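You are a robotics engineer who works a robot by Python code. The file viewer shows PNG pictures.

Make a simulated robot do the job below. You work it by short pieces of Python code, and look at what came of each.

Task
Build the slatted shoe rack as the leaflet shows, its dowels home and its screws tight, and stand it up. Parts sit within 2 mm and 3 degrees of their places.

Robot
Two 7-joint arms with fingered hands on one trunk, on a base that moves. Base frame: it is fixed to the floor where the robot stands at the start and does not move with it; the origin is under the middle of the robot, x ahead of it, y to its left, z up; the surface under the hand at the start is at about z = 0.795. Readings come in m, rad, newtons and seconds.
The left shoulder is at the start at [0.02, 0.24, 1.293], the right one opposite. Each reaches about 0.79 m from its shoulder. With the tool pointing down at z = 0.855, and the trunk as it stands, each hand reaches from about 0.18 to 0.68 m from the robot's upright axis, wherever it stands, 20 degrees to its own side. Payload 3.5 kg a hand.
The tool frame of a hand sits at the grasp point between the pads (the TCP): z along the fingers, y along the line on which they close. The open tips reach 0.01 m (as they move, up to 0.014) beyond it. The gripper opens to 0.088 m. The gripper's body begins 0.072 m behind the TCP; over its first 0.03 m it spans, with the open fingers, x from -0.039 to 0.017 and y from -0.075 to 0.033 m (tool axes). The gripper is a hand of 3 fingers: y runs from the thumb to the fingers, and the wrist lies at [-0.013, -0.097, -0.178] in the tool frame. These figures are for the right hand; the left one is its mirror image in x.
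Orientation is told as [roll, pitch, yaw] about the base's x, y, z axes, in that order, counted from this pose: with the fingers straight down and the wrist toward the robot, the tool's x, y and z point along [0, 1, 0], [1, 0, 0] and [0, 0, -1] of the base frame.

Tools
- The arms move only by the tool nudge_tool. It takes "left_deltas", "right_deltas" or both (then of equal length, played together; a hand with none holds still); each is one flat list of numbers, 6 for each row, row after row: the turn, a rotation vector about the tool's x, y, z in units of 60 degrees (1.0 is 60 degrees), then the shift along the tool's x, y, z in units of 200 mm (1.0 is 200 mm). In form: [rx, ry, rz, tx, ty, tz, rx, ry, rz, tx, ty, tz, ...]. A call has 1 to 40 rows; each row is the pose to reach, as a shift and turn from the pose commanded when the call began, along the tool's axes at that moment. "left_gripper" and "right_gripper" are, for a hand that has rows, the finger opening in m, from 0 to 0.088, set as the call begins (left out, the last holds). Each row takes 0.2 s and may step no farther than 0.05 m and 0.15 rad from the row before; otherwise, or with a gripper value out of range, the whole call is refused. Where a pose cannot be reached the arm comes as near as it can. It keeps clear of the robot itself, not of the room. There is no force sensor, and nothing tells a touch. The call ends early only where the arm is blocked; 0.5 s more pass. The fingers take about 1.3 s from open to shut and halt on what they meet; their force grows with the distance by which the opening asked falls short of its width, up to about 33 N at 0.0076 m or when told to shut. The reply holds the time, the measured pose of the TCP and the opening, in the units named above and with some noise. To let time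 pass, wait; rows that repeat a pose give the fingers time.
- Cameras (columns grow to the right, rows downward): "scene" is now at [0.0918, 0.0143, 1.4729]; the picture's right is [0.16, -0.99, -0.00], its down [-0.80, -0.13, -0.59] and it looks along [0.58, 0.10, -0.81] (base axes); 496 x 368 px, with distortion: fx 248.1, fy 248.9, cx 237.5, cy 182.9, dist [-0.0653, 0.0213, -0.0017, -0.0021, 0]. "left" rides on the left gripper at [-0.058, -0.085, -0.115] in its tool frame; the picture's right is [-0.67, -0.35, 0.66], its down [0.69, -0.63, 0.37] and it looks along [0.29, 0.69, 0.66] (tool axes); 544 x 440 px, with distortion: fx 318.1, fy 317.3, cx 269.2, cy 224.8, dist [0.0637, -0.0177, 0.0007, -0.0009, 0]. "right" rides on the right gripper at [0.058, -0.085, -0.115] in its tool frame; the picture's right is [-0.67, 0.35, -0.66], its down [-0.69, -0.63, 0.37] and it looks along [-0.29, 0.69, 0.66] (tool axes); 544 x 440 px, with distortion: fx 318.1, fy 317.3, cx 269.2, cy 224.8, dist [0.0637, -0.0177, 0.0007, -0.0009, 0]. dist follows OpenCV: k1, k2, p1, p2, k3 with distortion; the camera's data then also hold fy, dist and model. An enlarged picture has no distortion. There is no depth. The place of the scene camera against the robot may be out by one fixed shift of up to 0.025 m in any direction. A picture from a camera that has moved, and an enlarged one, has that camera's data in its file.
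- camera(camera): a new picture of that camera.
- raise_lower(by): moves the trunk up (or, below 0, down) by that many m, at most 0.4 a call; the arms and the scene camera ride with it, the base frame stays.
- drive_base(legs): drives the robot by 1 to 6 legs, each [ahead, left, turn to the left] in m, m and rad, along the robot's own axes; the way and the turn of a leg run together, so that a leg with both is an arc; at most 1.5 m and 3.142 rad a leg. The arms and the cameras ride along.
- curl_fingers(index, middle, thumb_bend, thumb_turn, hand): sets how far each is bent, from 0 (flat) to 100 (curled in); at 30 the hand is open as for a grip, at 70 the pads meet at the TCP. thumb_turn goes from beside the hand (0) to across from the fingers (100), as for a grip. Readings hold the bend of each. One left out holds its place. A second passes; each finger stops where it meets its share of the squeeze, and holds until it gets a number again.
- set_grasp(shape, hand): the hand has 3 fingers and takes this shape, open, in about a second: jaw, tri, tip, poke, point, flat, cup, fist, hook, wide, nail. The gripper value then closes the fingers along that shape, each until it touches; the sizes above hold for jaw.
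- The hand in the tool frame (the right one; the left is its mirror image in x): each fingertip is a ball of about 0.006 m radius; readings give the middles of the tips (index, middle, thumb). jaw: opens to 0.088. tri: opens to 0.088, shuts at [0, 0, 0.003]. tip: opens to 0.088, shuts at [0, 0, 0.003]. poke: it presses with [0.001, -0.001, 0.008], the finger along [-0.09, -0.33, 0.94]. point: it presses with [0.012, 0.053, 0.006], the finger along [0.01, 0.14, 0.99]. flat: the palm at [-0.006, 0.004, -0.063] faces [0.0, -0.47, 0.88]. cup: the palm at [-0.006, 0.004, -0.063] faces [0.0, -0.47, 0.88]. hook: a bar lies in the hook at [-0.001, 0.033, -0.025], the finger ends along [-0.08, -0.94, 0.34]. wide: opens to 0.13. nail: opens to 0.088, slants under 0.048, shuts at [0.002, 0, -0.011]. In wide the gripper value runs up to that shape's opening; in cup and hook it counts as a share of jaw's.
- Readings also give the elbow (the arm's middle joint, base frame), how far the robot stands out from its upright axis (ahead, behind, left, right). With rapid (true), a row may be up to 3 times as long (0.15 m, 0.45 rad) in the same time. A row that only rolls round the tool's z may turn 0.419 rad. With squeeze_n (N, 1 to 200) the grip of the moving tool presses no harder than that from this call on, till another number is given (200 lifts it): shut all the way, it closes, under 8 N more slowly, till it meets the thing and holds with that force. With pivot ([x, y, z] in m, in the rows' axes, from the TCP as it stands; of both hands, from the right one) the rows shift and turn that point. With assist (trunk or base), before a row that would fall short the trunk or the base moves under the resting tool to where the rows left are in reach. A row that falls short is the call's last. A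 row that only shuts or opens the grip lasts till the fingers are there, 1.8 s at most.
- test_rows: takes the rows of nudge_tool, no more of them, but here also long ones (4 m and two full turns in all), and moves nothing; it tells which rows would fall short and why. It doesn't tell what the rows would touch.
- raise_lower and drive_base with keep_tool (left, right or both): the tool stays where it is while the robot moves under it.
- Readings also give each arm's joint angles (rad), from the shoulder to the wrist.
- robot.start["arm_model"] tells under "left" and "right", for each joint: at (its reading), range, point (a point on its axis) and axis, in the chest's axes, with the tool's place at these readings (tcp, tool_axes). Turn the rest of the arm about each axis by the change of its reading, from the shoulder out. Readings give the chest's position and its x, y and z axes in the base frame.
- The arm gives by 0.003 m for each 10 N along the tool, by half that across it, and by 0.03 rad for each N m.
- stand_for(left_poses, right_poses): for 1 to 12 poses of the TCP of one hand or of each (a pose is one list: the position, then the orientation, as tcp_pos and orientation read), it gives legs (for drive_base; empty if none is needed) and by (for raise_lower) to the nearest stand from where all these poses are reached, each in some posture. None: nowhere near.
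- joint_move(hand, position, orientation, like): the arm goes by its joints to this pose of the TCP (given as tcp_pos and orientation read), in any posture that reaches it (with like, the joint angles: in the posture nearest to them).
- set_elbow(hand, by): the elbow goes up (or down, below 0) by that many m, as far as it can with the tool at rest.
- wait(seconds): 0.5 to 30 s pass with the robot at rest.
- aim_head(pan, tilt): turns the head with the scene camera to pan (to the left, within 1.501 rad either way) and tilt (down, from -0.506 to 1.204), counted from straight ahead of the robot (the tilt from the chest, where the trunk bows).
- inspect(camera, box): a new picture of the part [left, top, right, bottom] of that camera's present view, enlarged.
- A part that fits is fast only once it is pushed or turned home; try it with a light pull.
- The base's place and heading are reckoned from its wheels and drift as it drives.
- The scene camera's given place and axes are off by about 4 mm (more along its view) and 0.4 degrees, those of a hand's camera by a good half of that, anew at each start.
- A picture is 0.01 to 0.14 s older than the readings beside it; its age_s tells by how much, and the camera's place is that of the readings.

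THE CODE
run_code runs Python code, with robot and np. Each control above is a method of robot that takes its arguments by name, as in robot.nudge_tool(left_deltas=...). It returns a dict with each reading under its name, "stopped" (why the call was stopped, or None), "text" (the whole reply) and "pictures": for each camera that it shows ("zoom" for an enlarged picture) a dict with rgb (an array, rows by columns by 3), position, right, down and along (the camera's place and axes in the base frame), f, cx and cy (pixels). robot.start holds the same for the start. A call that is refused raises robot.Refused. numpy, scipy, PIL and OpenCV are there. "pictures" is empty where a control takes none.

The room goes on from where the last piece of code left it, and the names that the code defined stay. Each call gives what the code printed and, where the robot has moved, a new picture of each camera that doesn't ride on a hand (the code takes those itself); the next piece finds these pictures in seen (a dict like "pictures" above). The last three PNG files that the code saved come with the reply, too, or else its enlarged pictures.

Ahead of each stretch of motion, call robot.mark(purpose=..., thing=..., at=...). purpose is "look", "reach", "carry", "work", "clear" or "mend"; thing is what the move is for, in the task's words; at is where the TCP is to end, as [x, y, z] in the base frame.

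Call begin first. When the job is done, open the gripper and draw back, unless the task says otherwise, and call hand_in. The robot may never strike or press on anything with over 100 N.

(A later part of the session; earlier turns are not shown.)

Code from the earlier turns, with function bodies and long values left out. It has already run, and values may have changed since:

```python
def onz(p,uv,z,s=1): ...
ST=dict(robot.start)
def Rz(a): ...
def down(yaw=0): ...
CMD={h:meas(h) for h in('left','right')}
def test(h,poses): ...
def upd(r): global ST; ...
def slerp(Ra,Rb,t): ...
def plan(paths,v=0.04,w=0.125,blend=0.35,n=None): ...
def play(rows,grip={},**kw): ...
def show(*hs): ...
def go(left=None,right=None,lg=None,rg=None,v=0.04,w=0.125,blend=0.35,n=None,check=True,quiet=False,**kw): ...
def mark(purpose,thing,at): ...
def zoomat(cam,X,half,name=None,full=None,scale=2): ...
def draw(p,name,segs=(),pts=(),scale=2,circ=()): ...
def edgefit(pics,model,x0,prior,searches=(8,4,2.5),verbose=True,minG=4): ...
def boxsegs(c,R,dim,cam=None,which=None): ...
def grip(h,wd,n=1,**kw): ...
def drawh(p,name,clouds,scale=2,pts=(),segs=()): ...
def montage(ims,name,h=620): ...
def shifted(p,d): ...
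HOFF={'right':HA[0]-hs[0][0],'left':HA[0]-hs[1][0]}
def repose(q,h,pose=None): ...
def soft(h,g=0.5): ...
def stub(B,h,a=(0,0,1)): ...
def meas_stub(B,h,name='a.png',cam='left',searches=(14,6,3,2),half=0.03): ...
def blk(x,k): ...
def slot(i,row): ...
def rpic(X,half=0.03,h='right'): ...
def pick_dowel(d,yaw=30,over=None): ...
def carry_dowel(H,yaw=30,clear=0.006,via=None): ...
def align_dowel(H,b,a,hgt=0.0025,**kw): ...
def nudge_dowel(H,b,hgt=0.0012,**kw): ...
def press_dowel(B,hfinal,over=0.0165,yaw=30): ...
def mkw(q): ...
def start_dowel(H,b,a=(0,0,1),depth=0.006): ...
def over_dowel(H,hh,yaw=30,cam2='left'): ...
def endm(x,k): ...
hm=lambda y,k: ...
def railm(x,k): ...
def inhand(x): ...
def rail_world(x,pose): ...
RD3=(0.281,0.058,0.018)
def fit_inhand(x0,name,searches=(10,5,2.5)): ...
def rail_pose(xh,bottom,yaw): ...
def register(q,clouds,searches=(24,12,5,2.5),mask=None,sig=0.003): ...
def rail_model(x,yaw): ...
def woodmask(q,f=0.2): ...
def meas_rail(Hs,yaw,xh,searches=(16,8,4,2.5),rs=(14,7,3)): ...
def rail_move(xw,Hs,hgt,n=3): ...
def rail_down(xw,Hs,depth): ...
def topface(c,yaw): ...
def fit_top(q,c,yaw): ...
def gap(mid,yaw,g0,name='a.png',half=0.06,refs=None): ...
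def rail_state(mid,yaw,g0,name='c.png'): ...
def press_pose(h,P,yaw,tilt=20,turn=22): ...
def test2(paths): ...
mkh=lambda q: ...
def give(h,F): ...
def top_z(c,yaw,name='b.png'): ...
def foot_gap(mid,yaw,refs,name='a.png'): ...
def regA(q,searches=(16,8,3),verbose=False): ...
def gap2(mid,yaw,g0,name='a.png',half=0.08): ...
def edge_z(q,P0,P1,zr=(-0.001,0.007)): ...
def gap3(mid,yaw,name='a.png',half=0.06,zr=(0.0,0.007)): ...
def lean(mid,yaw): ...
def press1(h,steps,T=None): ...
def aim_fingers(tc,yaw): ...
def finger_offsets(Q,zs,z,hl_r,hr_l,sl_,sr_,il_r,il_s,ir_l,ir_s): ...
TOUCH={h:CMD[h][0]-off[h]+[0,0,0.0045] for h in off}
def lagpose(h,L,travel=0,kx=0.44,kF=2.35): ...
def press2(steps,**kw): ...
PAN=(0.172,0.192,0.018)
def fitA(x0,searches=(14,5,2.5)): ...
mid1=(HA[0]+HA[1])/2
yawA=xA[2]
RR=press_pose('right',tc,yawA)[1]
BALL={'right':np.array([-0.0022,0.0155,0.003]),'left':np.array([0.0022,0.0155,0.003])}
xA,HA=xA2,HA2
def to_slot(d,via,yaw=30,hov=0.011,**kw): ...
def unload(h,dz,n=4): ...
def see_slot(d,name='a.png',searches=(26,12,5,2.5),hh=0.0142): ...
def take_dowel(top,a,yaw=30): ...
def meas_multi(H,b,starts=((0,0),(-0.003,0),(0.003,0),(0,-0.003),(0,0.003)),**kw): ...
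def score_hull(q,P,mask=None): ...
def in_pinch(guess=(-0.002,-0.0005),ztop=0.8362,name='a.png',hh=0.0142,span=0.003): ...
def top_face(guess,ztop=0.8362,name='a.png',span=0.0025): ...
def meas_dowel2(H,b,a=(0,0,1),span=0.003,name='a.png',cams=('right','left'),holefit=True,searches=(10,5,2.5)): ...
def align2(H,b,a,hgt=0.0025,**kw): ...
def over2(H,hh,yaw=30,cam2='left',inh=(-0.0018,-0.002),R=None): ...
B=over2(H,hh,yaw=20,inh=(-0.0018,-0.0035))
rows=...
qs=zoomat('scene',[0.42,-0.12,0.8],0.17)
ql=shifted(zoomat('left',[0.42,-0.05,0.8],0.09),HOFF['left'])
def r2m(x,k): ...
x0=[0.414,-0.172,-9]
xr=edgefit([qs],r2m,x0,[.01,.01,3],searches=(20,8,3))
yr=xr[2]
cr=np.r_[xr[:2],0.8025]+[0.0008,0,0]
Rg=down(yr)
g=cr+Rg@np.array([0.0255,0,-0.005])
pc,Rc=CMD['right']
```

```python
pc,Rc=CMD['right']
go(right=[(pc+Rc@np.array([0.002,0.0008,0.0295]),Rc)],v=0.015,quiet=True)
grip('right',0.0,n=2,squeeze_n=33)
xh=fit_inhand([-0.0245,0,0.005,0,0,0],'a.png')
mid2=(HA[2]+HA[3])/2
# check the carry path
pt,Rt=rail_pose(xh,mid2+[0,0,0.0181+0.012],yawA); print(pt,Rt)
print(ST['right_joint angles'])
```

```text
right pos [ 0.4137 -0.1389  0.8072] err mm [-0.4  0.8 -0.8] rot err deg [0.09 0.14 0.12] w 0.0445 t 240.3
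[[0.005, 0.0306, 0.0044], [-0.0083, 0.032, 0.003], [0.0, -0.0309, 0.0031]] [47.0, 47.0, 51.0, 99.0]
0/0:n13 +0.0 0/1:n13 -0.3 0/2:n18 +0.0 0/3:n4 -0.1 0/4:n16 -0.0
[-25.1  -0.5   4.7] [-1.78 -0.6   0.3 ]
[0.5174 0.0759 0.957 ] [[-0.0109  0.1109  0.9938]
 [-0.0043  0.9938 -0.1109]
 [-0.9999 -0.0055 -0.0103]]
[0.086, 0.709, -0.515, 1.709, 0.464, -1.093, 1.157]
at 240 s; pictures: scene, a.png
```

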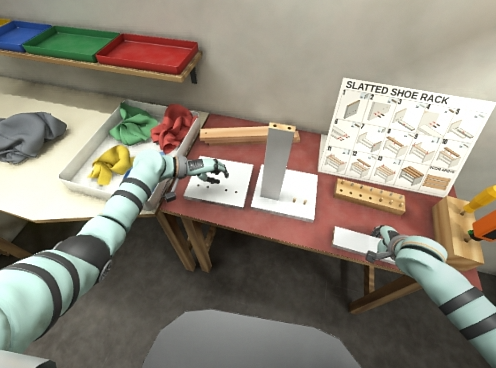

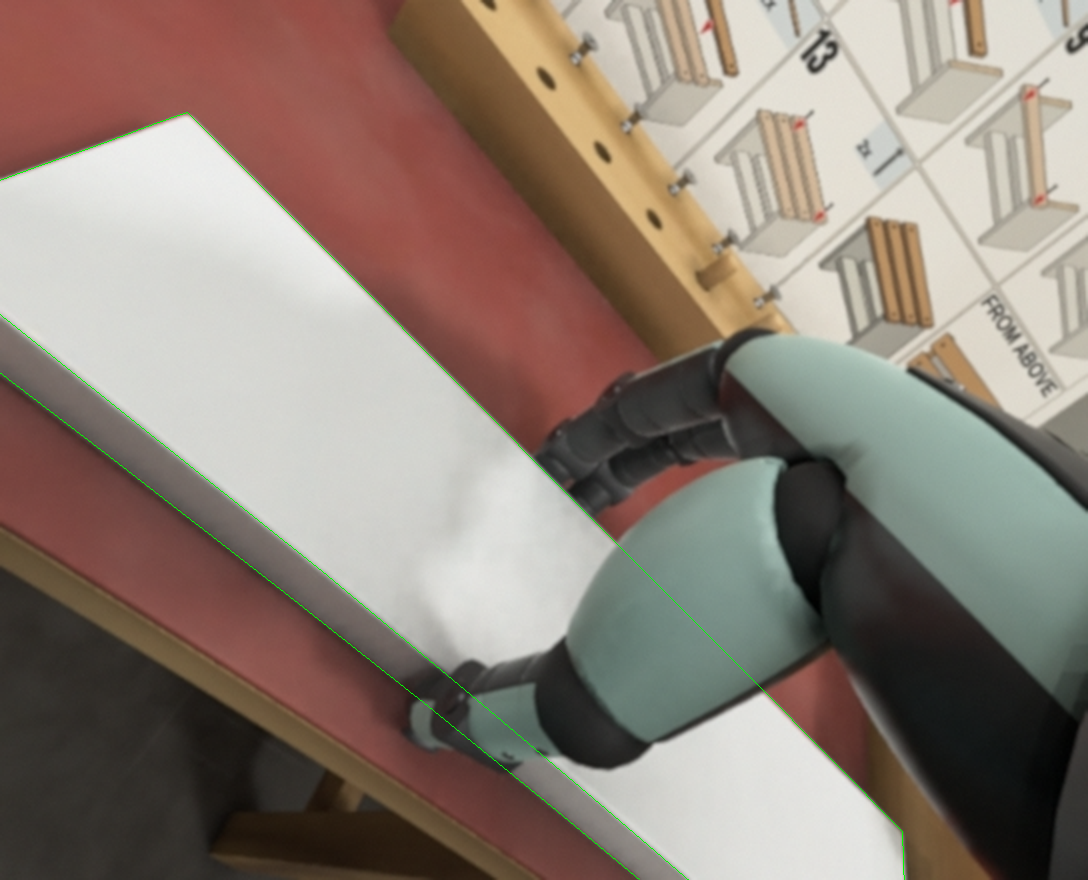

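```python
xh=np.r_[xh[:3],0,0,xh[5]]
pt,Rt=rail_pose(xh,mid2+[0,0,0.0181+0.012],yawA)
pc,Rc=CMD['right']
path=[(pc+[0,0.005,0.06],Rc),(np.array([0.44,-0.07,0.97]),slerp(Rc,Rt,0.45)),(np.array([0.485,0.03,0.99]),slerp(Rc,Rt,0.95)),(pt+[-0.005,-0.008,0.02],Rt),(pt,Rt)]
rows=plan({'right':path},v=0.035,w=0.11,blend=0.45)['right']
def boxdist(P,c,R,dim):
    L=np.abs((np.atleast_2d(P)-c)@R)-np.array(dim)/2; return np.linalg.norm(np.maximum(L,0),axis=1)+np.minimum(L.max(1),0)
def boxpts(c,R,dim,n=7):
    return np.vstack([np.linspace(a,b,n) for a,b in boxsegs(c,R,dim)])
OB={'rail1':(mid1+[0,0,0.1405],Rz(yawA),(0.018,0.058,0.281)),'panelA':(np.r_[xA[:2],0.8025],Rz(yawA),PAN),'dowels':(mid2+[0,0,0.009],Rz(yawA),(0.008,0.04,0.018)),'block':(np.array([0.585,-0.145,0.815]),Rz(-10),(0.065,0.215,0.043)),'stand':(np.array([0.47,-0.39,0.93]),Rz(-10),(0.2,0.11,0.28)),'table':(np.array([0.6,0,0.69]),Rz(-6),(0.5,1.0,0.207))}
for i,(p,R) in enumerate(rows):
    c,Rw=rail_world(xh,(p,R)); P=boxpts(c,Rw,RD3,15)
    print(i,np.round(p,3),{k:int(boxdist(P,*v).min()*1000) for k,v in OB.items()})
print(test('right',rows))
```

```text
0 [ 0.414 -0.139  0.82 ] {'rail1': 177, 'panelA': 59, 'dowels': 101, 'block': 107, 'stand': 17, 'table': 12}
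1 [ 0.414 -0.137  0.843] {'rail1': 175, 'panelA': 59, 'dowels': 99, 'block': 107, 'stand': 19, 'table': 35}
2 [ 0.416 -0.13   0.874] {'rail1': 168, 'panelA': 67, 'dowels': 98, 'block': 106, 'stand': 25, 'table': 60}
3 [ 0.419 -0.122  0.887] {'rail1': 161, 'panelA': 67, 'dowels': 96, 'block': 106, 'stand': 31, 'table': 65}
4 [ 0.422 -0.115  0.899] {'rail1': 154, 'panelA': 69, 'dowels': 95, 'block': 111, 'stand': 38, 'table': 67}
5 [ 0.425 -0.108  0.91 ] {'rail1': 149, 'panelA': 71, 'dowels': 96, 'block': 119, 'stand': 47, 'table': 70}
6 [ 0.428 -0.1    0.922] {'rail1': 145, 'panelA': 74, 'dowels': 97, 'block': 127, 'stand': 58, 'table': 72}
7 [ 0.431 -0.093  0.933] {'rail1': 141, 'panelA': 78, 'dowels': 98, 'block': 134, 'stand': 70, 'table': 75}
8 [ 0.434 -0.085  0.943] {'rail1': 137, 'panelA': 80, 'dowels': 99, 'block': 139, 'stand': 83, 'table': 76}
9 [ 0.437 -0.077  0.952] {'rail1': 134, 'panelA': 82, 'dowels': 98, 'block': 142, 'stand': 97, 'table': 77}
10 [ 0.441 -0.068  0.959] {'rail1': 130, 'panelA': 82, 'dowels': 97, 'block': 144, 'stand': 114, 'table': 77}
11 [ 0.445 -0.06   0.966] {'rail1': 126, 'panelA': 81, 'dowels': 95, 'block': 145, 'stand': 131, 'table': 77}
12 [ 0.449 -0.05   0.971] {'rail1': 121, 'panelA': 79, 'dowels': 92, 'block': 146, 'stand': 150, 'table': 76}
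13 [ 0.453 -0.041  0.975] {'rail1': 116, 'panelA': 75, 'dowels': 87, 'block': 146, 'stand': 170, 'table': 75}
14 [ 0.458 -0.031  0.978] {'rail1': 111, 'panelA': 70, 'dowels': 82, 'block': 145, 'stand': 193, 'table': 73}
15 [ 0.462 -0.021  0.98 ] {'rail1': 105, 'panelA': 66, 'dowels': 76, 'block': 142, 'stand': 216, 'table': 72}
16 [ 0.467 -0.01   0.982] {'rail1': 99, 'panelA': 61, 'dowels': 70, 'block': 135, 'stand': 239, 'table': 71}
17 [ 0.471 -0.     0.984] {'rail1': 94, 'panelA': 59, 'dowels': 64, 'block': 126, 'stand': 263, 'table': 71}
18 [0.476 0.01  0.986] {'rail1': 88, 'panelA': 59, 'dowels': 59, 'block': 116, 'stand': 287, 'table': 73}
19 [0.481 0.02  0.988] {'rail1': 82, 'panelA': 60, 'dowels': 54, 'block': 107, 'stand': 308, 'table': 75}
20 [0.489 0.036 0.987] {'rail1': 71, 'panelA': 59, 'dowels': 46, 'block': 96, 'stand': 332, 'table': 76}
21 [0.507 0.061 0.979] {'rail1': 48, 'panelA': 52, 'dowels': 34, 'block': 89, 'stand': 364, 'table': 70}
22 [0.516 0.072 0.965] {'rail1': 37, 'panelA': 38, 'dowels': 20, 'block': 88, 'stand': 378, 'table': 56}
23 [0.518 0.076 0.957] {'rail1': 34, 'panelA': 30, 'dowels': 13, 'block': 89, 'stand': 382, 'table': 48}
every row is in reach
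right fingertips at the last pose, as now bent (base frame): [[0.523, 0.107, 0.951], [0.522, 0.108, 0.965], [0.517, 0.044, 0.957]]
at 240 s; pictures: scene
```

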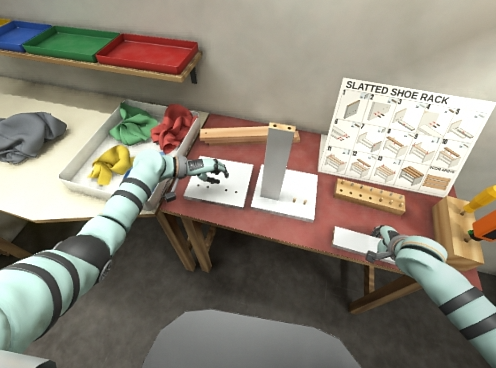

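```python
mark('carry','rail',pt)
play({'right':rows}); show('right'); soft('right',0.4)
xh=fit_inhand(xh,'b.png')
Hs=[HA[2],HA[3]]
ql=shifted(zoomat('left',mid2+[0,0,0.025],0.055),HOFF['left'])
qr=repose(zoomat('right',Hs[0]+[0,0,0.028],0.035),'right')
c,Rw=rail_world(xh,CMD['right'])
montage([drawh(q,None,[stub(H,0.0181) for H in Hs],segs=boxsegs(c,Rw,RD3,cam=q['position']),scale=1.5) for q in(ql,qr)],'a.png',h=660)
```

```text
right pos [0.5166 0.0776 0.9549] err mm [-1.1  1.8 -2.1] rot err deg [-0.16  0.   -0.04] w 0.0422 t 245.6
0/0:n11 -0.3 0/1:n13 +0.0 0/2:n18 +0.0 0/3:n4 -0.2 0/4:n17 +0.1
[-25.6  -0.8   4.9] [-0.11  1.96  0.21]
at 246 s; pictures: scene, b.png, a.png
```

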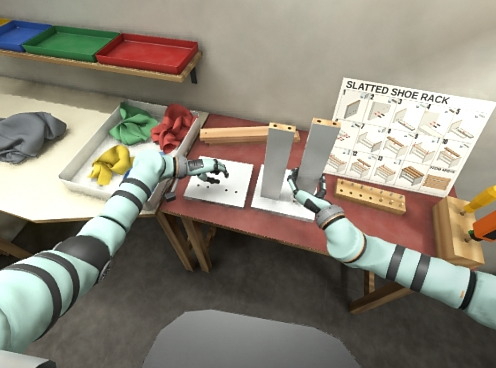

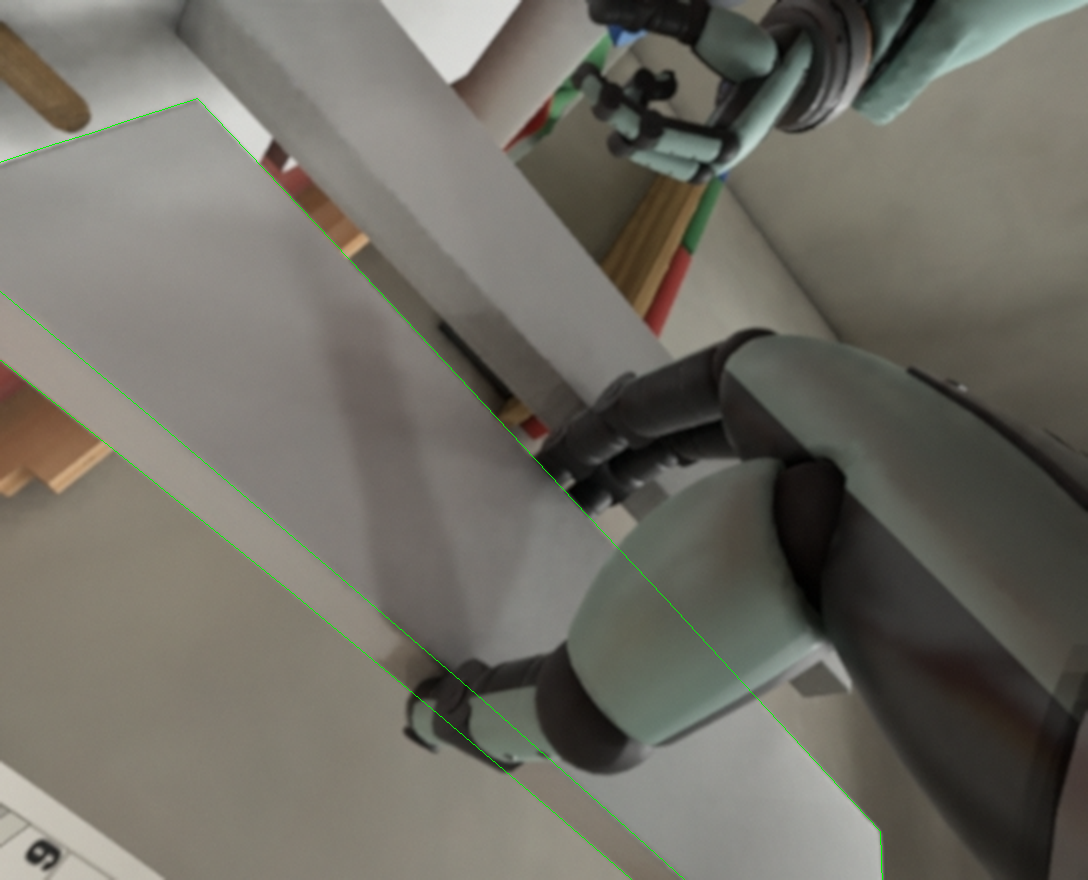

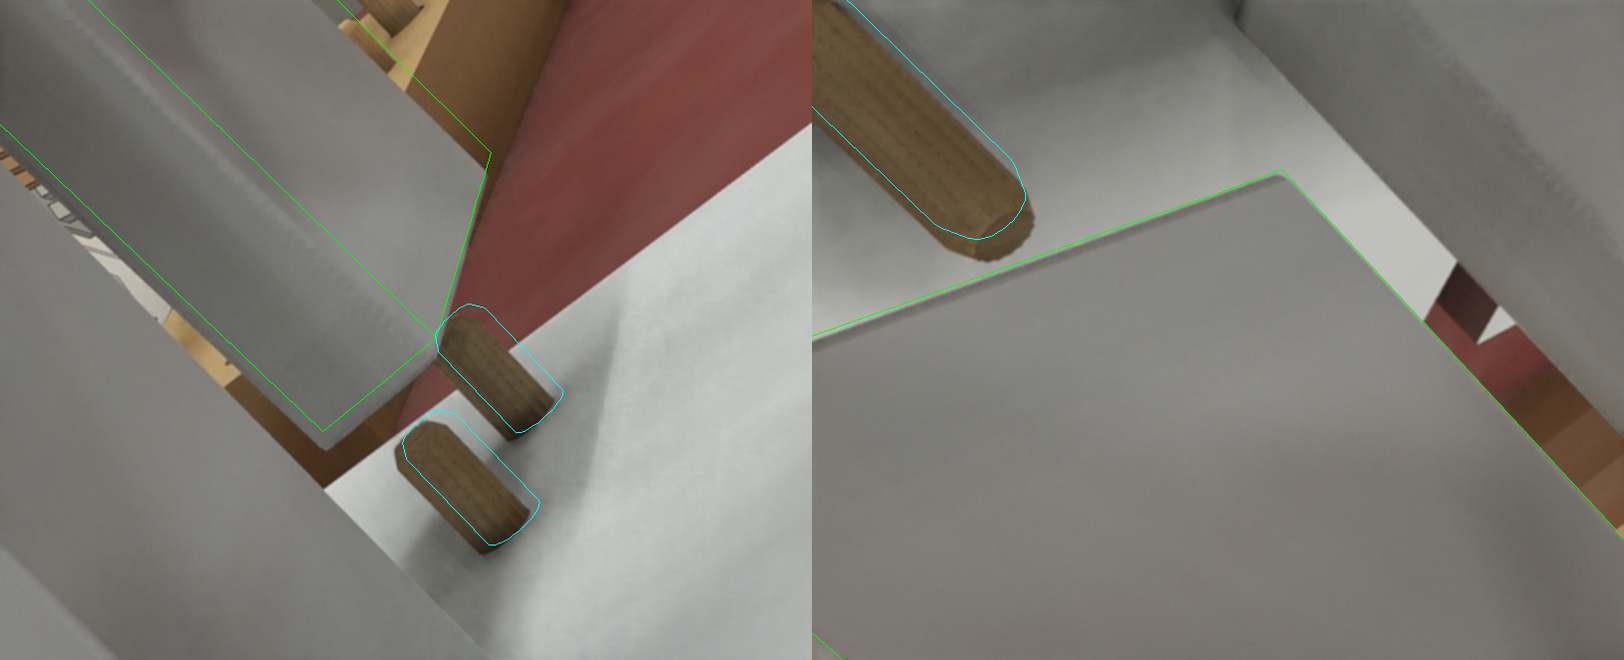

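```python
HOFF['rr']=np.zeros(3)
xw=meas_rail(Hs,yawA,xh,rs=(22,10,4)); print(HOFF['rr'])
```

```text
inliers [[(61, 61), (37, 38)]]
  camera shift mm [-1.36 -1.19 -0.23]
  inliers [[(96, 99)]]
  camera shift mm [-0.08  0.87 -1.81]
0/0:n16 -0.0 0/1:n22 -0.2 0/2:n24 +0.8 0/3:n24 -0.1 0/4:n24 +0.6 1/2:n19 -0.0 1/3:n18 -0.7 2/0:n13 -0.5 2/1:n15 +0.0 2/2:n18 +0.1 2/3:n4 -1.2 2/4:n17 +0.2
lower end - dowel tops mm [-5.15  1.17 10.03] rot deg [-0.21  2.2   0.62]
[-0.0001  0.0009 -0.0018]
at 246 s; pictures: a.png
```

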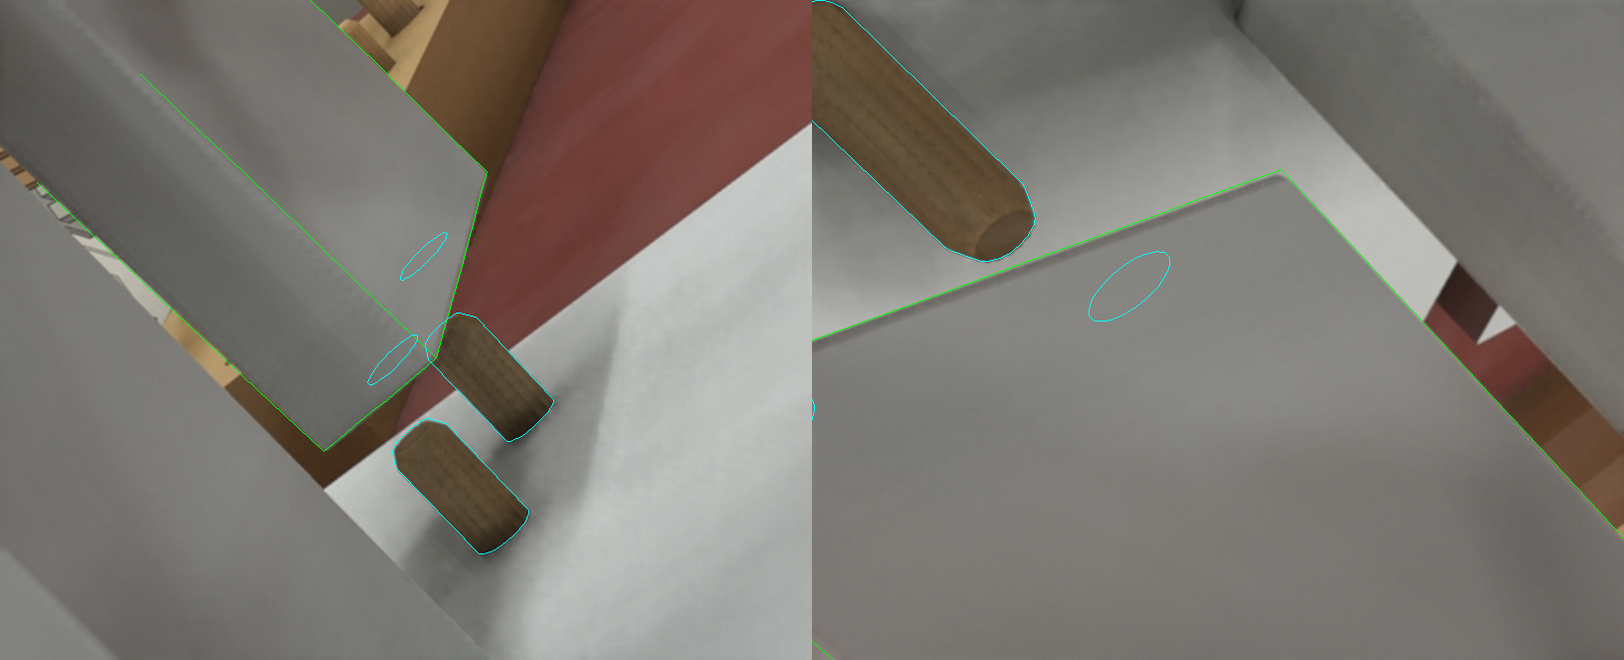

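```python
rail_move(xw,Hs,0.003)
xw=meas_rail(Hs,yawA,xh,searches=(10,5,2.5)); print(HOFF['rr'])
```

```text
right pos [0.5178 0.0758 0.9501] err mm [-0.3  0.9  1.1] rot err deg [0.09 0.1  0.08] w 0.0422 t 246.6
  inliers [[(60, 67), (36, 36)]]
  camera shift mm [-1.3  -1.15 -0.17]
  inliers [[(113, 115)]]
  camera shift mm [-0.09 -0.21  0.63]
0/0:n21 -0.2 0/1:n20 -1.3 0/3:n24 +1.1 0/4:n24 -0.5 1/2:n19 +0.0 1/3:n18 +0.0 2/0:n15 +0.0 2/1:n15 -0.3 2/2:n18 +0.0 2/3:n4 -0.5 2/4:n17 +0.3
lower end - dowel tops mm [-0.27 -0.6   4.01] rot deg [-0.   -0.27 -0.85]
[-0.0002  0.0007 -0.0012]
at 247 s; pictures: scene, a.png
```

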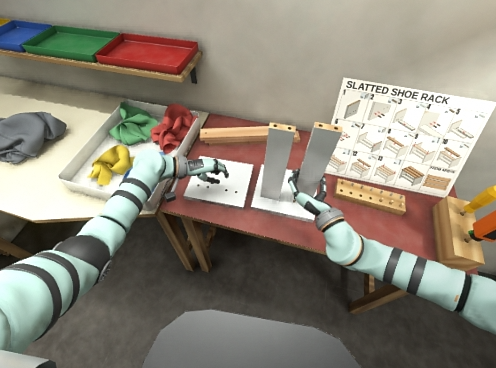

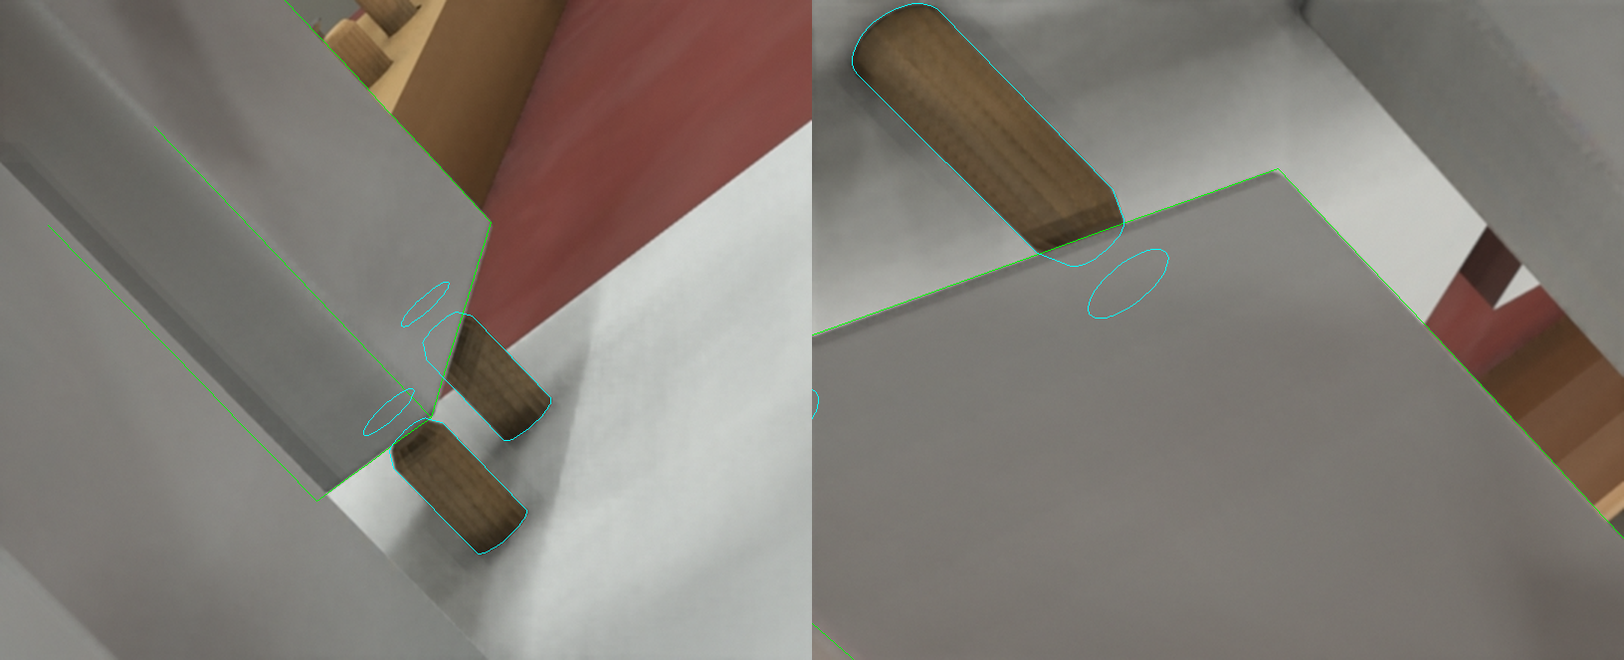

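```python
xw2=xw.copy(); xw2[5]=np.radians(-0.5)
rail_down(xw2,Hs,0.006)
xw=meas_rail(Hs,yawA,xh,searches=(14,6,2.5))
```

```text
right pos [0.5188 0.0777 0.9407] err mm [-0.   2.2  1.7] rot err deg [ 0.25 -0.29  0.16] w 0.0422 t 248.2
  inliers [[(39, 39), (30, 30)]]
  camera shift mm [-0.68 -0.62 -0.02]
  inliers [[(54, 55)]]
  camera shift mm [-0.41 -0.74  2.49]
0/0:n24 -0.1 0/1:n14 -0.2 0/3:n24 -0.5 0/4:n24 -0.1 1/2:n24 -0.0 1/3:n15 +0.2 2/0:n13 -0.2 2/1:n14 +0.4 2/2:n18 +0.0 2/3:n4 -0.3 2/4:n17 +0.5
lower end - dowel tops mm [ 0.18 -0.34 -3.13] rot deg [-0.07  0.15  0.69]
at 248 s; pictures: scene, a.png
```

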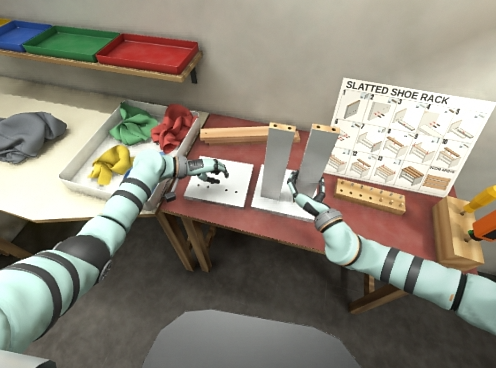

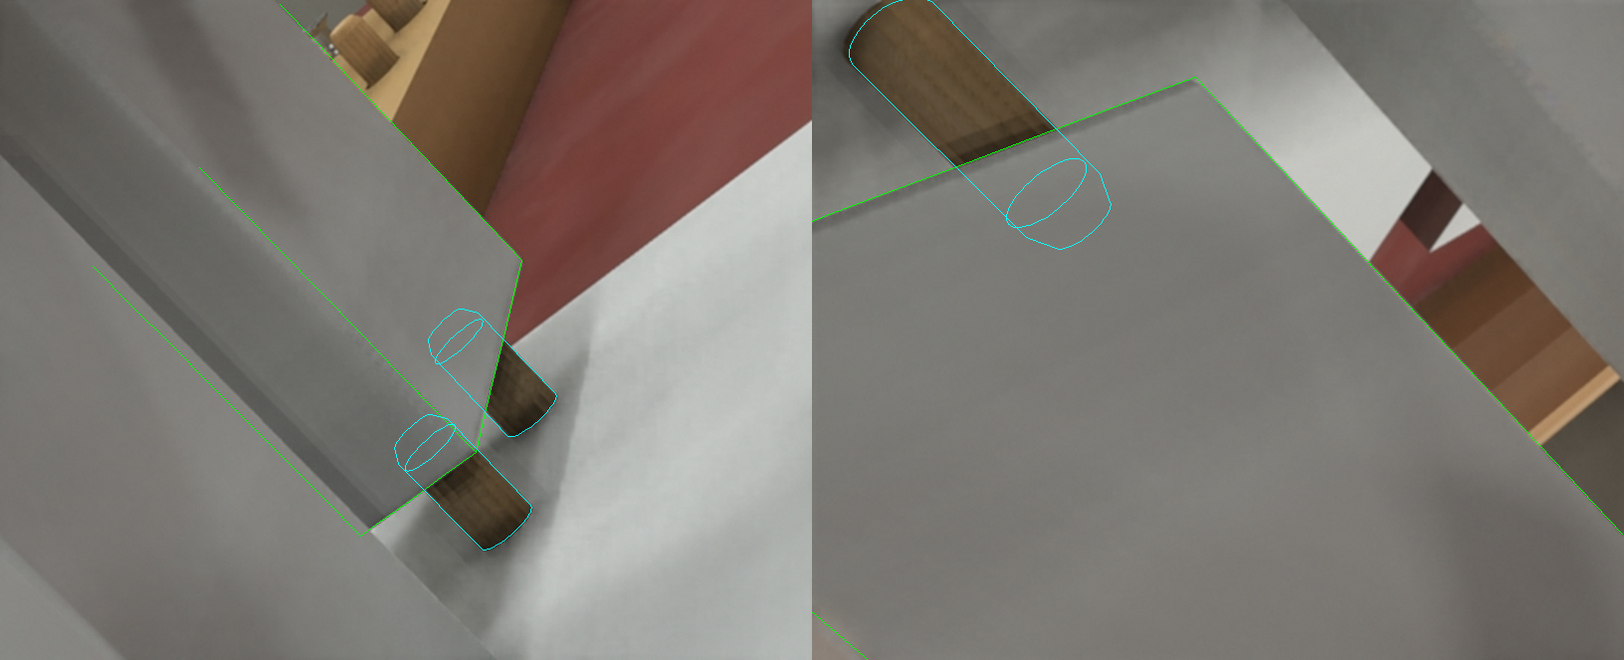

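```python
pc,Rc=CMD['right']; mark('work','rail',pc+[0,0,-0.004])
play({'right':[(pc+[0,0,-z],Rc) for z in(0.003,0.006,0.009,0.011,0.011,0.006,0.002)]}); show('right')
xw=meas_rail(Hs,yawA,xh,searches=(14,6,2.5))
```

```text
right pos [0.5187 0.0768 0.9383] err mm [-0.1  1.3  1.3] rot err deg [ 0.54 -0.26  0.21] w 0.0422 t 249.8
  inliers [[(31, 31), (23, 23)]]
  camera shift mm [-0.64 -0.64  0.19]
  inliers [[(61, 61)]]
  camera shift mm [-0.41  0.88 -0.9 ]
0/0:n24 -0.1 0/1:n20 -0.7 0/3:n24 +1.0 0/4:n23 -0.0 1/2:n24 +0.1 1/3:n15 -0.7 2/0:n13 +0.4 2/1:n14 +0.6 2/2:n18 -0.2 2/3:n5 -0.3 2/4:n17 -1.3
lower end - dowel tops mm [ 0.4   0.08 -5.88] rot deg [-0.28 -0.21 -0.03]
at 250 s; pictures: scene, a.png
```

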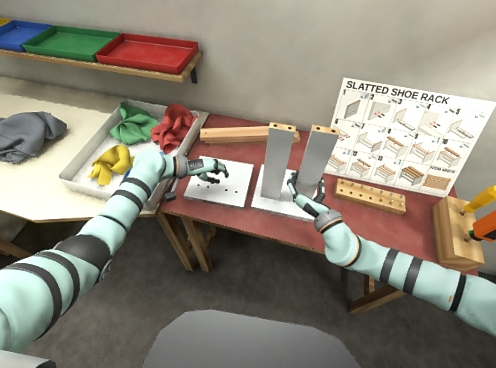

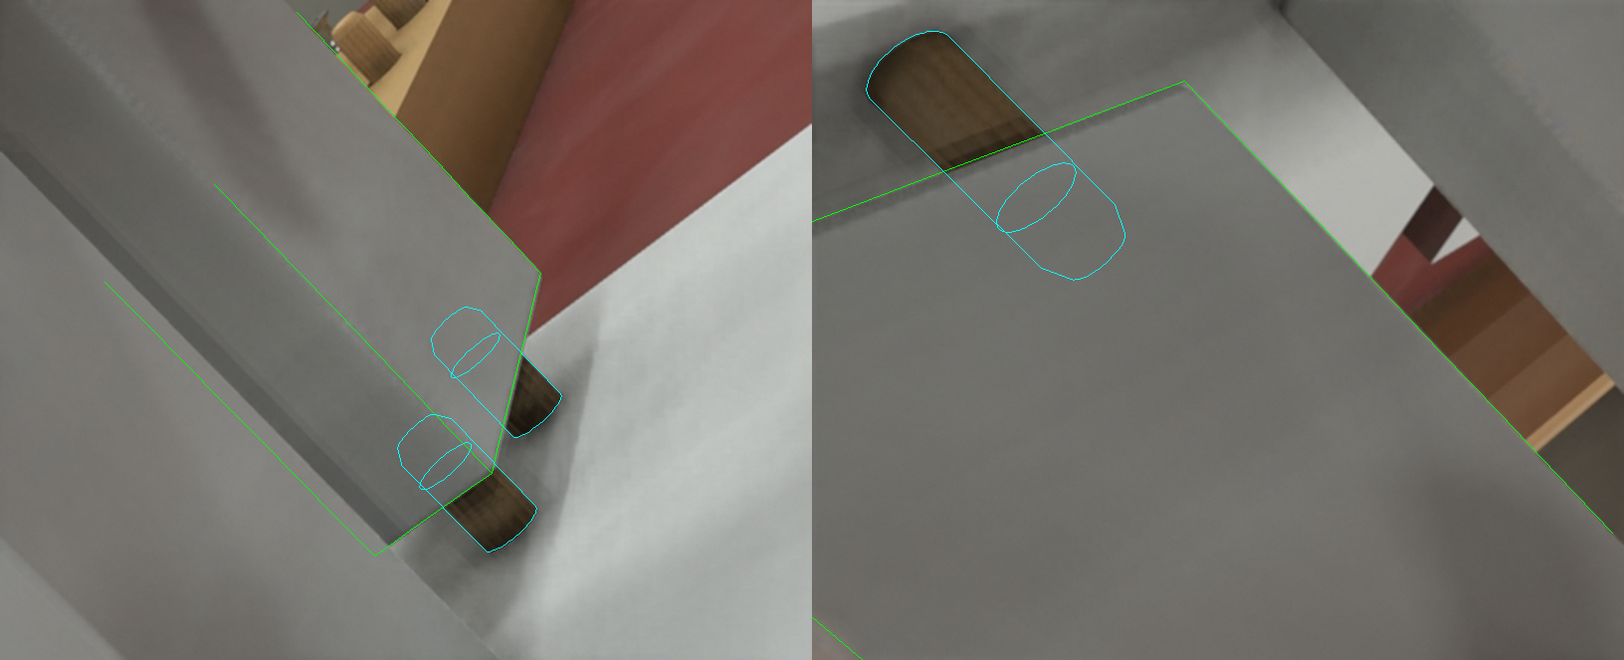

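```python
pc,Rc=CMD['right']; mark('clear','rail',pc+Rc@np.array([0,0,-0.045]))
CMD['right']=(pc+[0,0,0.001],Rc)
grip('right',0.07,n=1)
top2=mid2+[0,0,0.0122+0.281]
pp,Rp=press_pose('right',top2,yawA); print(Rp,RR)
mark('reach','rail',pp)
pc,Rc=CMD['right']
path=[(pc+Rc@np.array([0,0,-0.05]),Rc),(np.array([0.45,0.06,1.07]),slerp(Rc,Rp,0.5)),(pp+[-0.03,-0.005,0.055],slerp(Rc,Rp,0.92)),(pp+[0,0,0.04],Rp)]
rows=plan({'right':path},blend=0.45)['right']
OB['rail2']=(mid2+[0,0,0.1405+0.012],Rz(yawA),(0.018,0.058,0.281))
HP=np.array([[0.005,0.045,0.004],[-0.009,0.045,0.004],[0,-0.045,0.004],[0.005,0.055,-0.03],[0,-0.05,-0.03],[0.0,0.04,-0.07],[0,0,-0.063],[0.058,-0.085,-0.115]])
for i,(p,R) in enumerate(rows): print(i,np.round(p,3),[int(boxdist(p+HP@R.T,*OB[k]).min()*1000) for k in('rail1','rail2')],end='; ')
print(test('right',rows))
```

```text
right pos [0.5186 0.0749 0.9376] err mm [-0.2 -0.6 -0.4] rot err deg [ 0.09 -0.17  0.04] w 0.0724 t 251.3
[[0.0049, 0.0415, 0.0032], [-0.0089, 0.0409, 0.0025], [0.0001, -0.0429, 0.0028]] [38.0, 38.0, 37.0, 98.0]
[[-0.3037  0.9524  0.0273]
 [ 0.8984  0.2768  0.3409]
 [ 0.3171  0.1281 -0.9397]] [[-0.3037  0.9524  0.0273]
 [ 0.8984  0.2768  0.3409]
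 [ 0.3171  0.1281 -0.9397]]
0 [0.506 0.077 0.938] [18, 16]; 1 [0.479 0.079 0.938] [34, 33]; 2 [0.467 0.077 0.953] [45, 41]; 3 [0.464 0.075 0.969] [46, 39]; 4 [0.462 0.072 0.985] [47, 38]; 5 [0.46  0.07  1.001] [49, 36]; 6 [0.458 0.068 1.017] [52, 35]; 7 [0.456 0.066 1.032] [53, 34]; 8 [0.455 0.064 1.048] [54, 31]; 9 [0.455 0.063 1.063] [55, 28]; 10 [0.456 0.062 1.078] [54, 24]; 11 [0.457 0.062 1.092] [55, 20]; 12 [0.46  0.063 1.106] [58, 22]; 13 [0.464 0.063 1.12 ] [63, 30]; 14 [0.468 0.064 1.134] [71, 40]; 15 [0.471 0.065 1.147] [80, 51]; 16 [0.475 0.066 1.161] [90, 61]; 17 [0.488 0.068 1.162] [89, 59]; 18 [0.501 0.071 1.155] [82, 52]; 19 [0.507 0.072 1.152] [80, 51]; every row is in reach
right fingertips at the last pose, as now bent (base frame): [[0.543, 0.088, 1.155], [0.548, 0.075, 1.151], [0.465, 0.06, 1.143]]
at 251 s; pictures: scene
```

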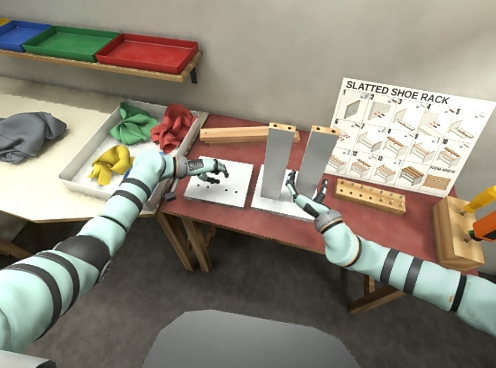

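```python
play({'right':rows}); show('right')
upd(robot.set_grasp(shape='tip',hand='right')); soft('right',0.3)
go(right=[(pp+[0,0,0.008],Rp)],rg=0.02,n=6); soft('right',0.4)
q=rpic(top2+[0,0,-0.005],0.045)
x,S=fit_top(q,top2,yawA); print(x,x[:3]-top2)
pc,Rc=CMD['right']
draw(q,'a.png',S,pts=[pc+Rc@BALL['right'],x[:3]],scale=1.5)
zoomat('scene',top2+[0,0,0.01],0.06,'b.png')
```

```text
right pos [0.5069 0.07   1.152 ] err mm [ 0.1 -1.7 -0.2] rot err deg [ 0.31  0.06 -0.23] w 0.071 t 255.9
right pos [0.5062 0.071  1.1195] err mm [-0.6 -0.7 -0.7] rot err deg [-0.29 -0.12  0.14] w 0.0187 t 259.1
0/1:n22 +2.0 0/2:n18 +0.1 0/3:n13 +0.0 0/5:n24 -0.2
[ 0.5204  0.0733  1.1055 -0.419 ] [-0.0019 -0.0017  0.0008]
at 259 s; pictures: scene, a.png, b.png
```

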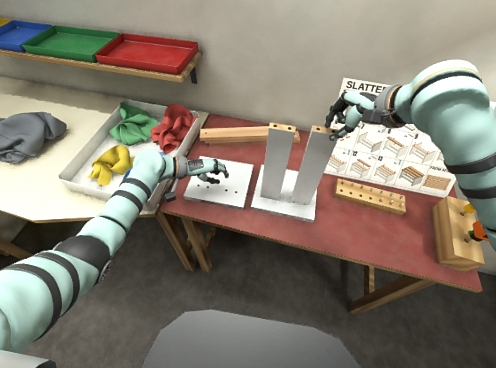

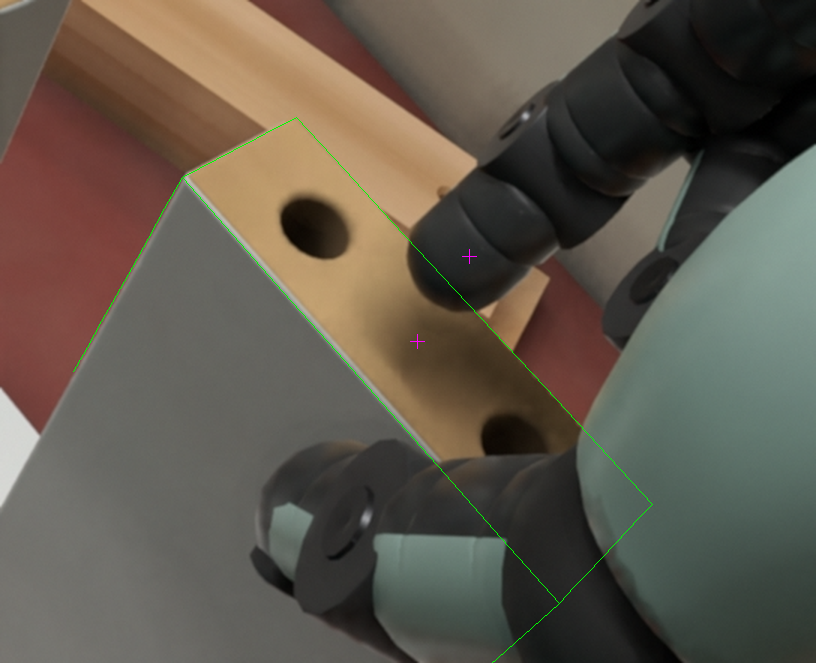

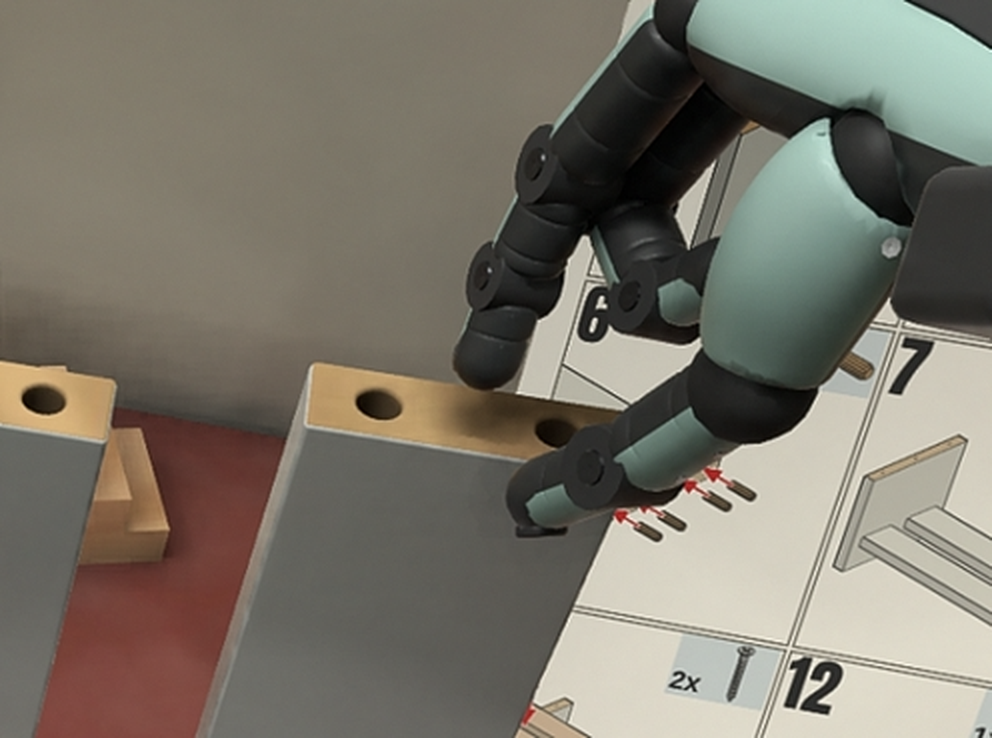

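```python
TOUCH['right']=press_pose('right',x[:3],yawA)[0]
mark('work','rail',TOUCH['right']-[0,0,0.012])
st=[(-0.004,0,0,0),(0,0,0,0),(0.001,14,0.0005,0),(0.002,28,0.001,0),(0.0035,40,0.0015,0),(0.005,50,0.002,0),(0.0065,56,0.002,0)]
for d in(0.0075,0.0085): st+=[(d,56,0.002,s) for s in(0.004,0.006,0,-0.004,-0.006,0)]
press1('right',st)
def gap4(mid,yaw,zr=(0.0,0.009),name='a.png'):
    q,S=regA(zoomat('left',mid+[-0.012,0.005,0.004],0.05)); R=Rz(yaw); P=lambda x,y:mid+R@np.array([x,y,0])
    g=[edge_z(q,P(-0.006,0.029),P(0.001,0.029),zr),edge_z(q,P(-0.009,0.025),P(-0.009,0.008),zr),edge_z(q,P(-0.009,-0.008),P(-0.009,-0.025),zr)]
    print('edge height mm: left face, front left, front right',np.round(np.array(g)*1000,1))
    draw(q,name,[(P(0.009,0.029),P(-0.009,0.029)),(P(-0.009,0.029),P(-0.009,-0.029))])
    return g
g=gap4(mid2,yawA); zoomat('scene',top2+[0,0,0.0],0.06,'b.png')
```

```text
right pos [0.5039 0.0724 1.107 ] err mm [-3.2 -0.1 18.3] rot err deg [ 0.82 -1.87 -0.25] w 0.0207 t 263.3
edge height mm: left face, front left, front right [7.6 3.6 3.5]
at 263 s; pictures: scene, a.png, b.png
```

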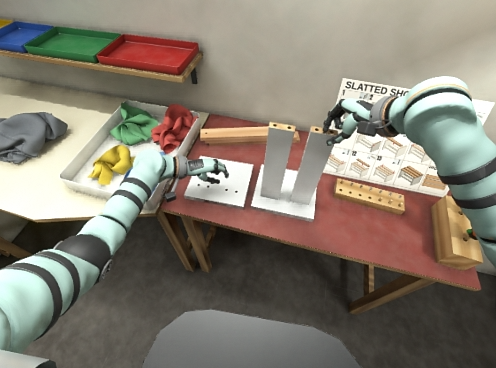

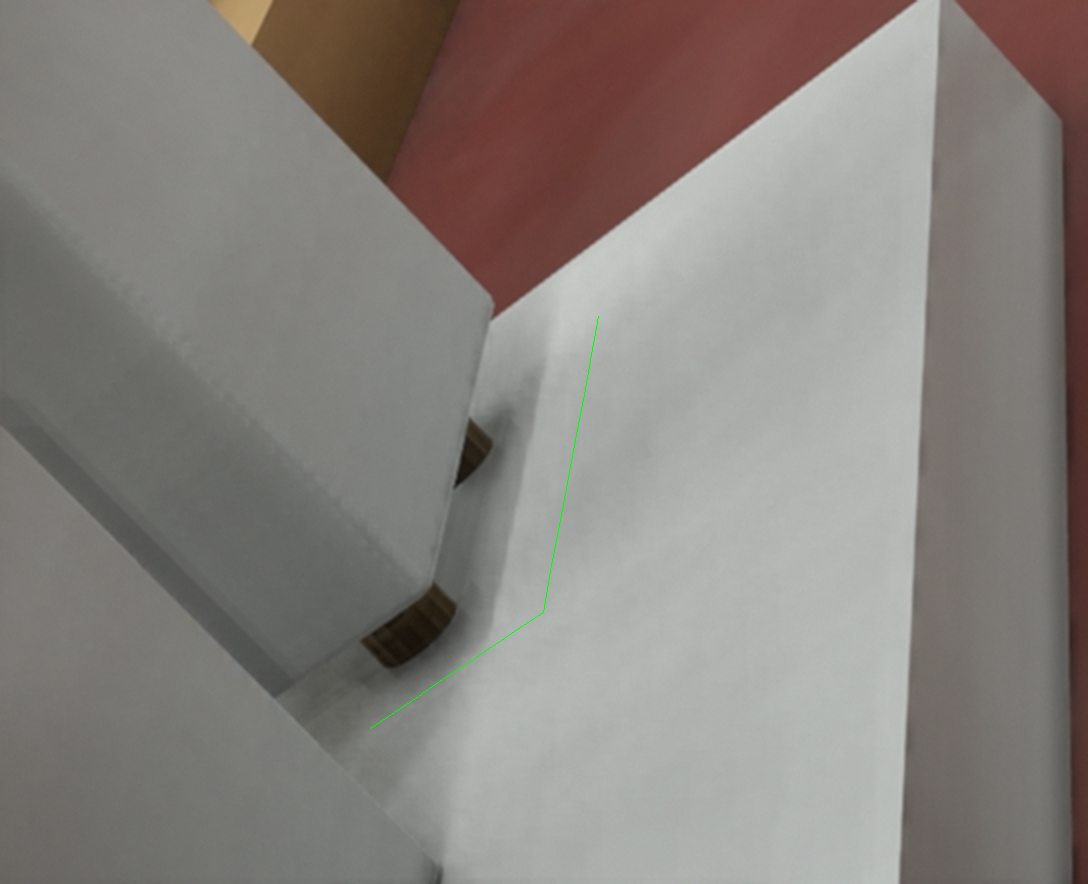

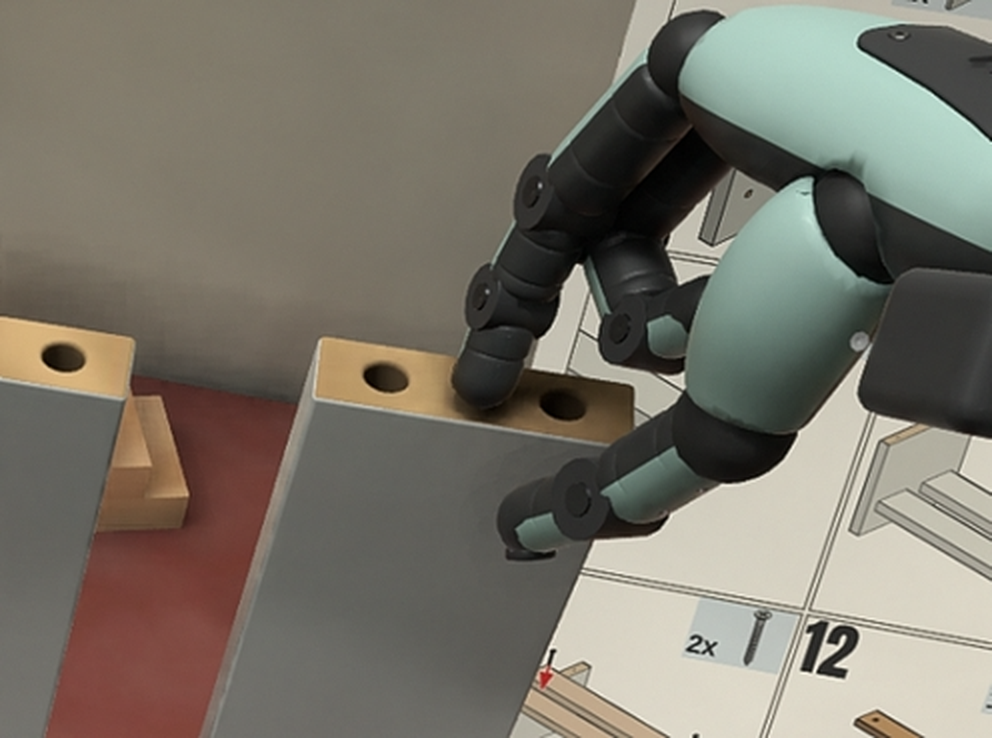

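```python
st=[]
for d in(0.009,0.0095,0.010): st+=[(d,56,0.0025,s) for s in(0.005,0.009,0.003,-0.005,-0.009,-0.003)]
st[-1]=(d,56,0.0025,0)
press1('right',st)
g=gap4(mid2,yawA)
```

```text
right pos [0.5035 0.0704 1.1057] err mm [-4.1 -2.  18.5] rot err deg [ 0.94 -2.07 -0.13] w 0.0197 t 267.4
edge height mm: left face, front left, front right [6.  3.7 3.2]
at 267 s; pictures: scene, a.png
```

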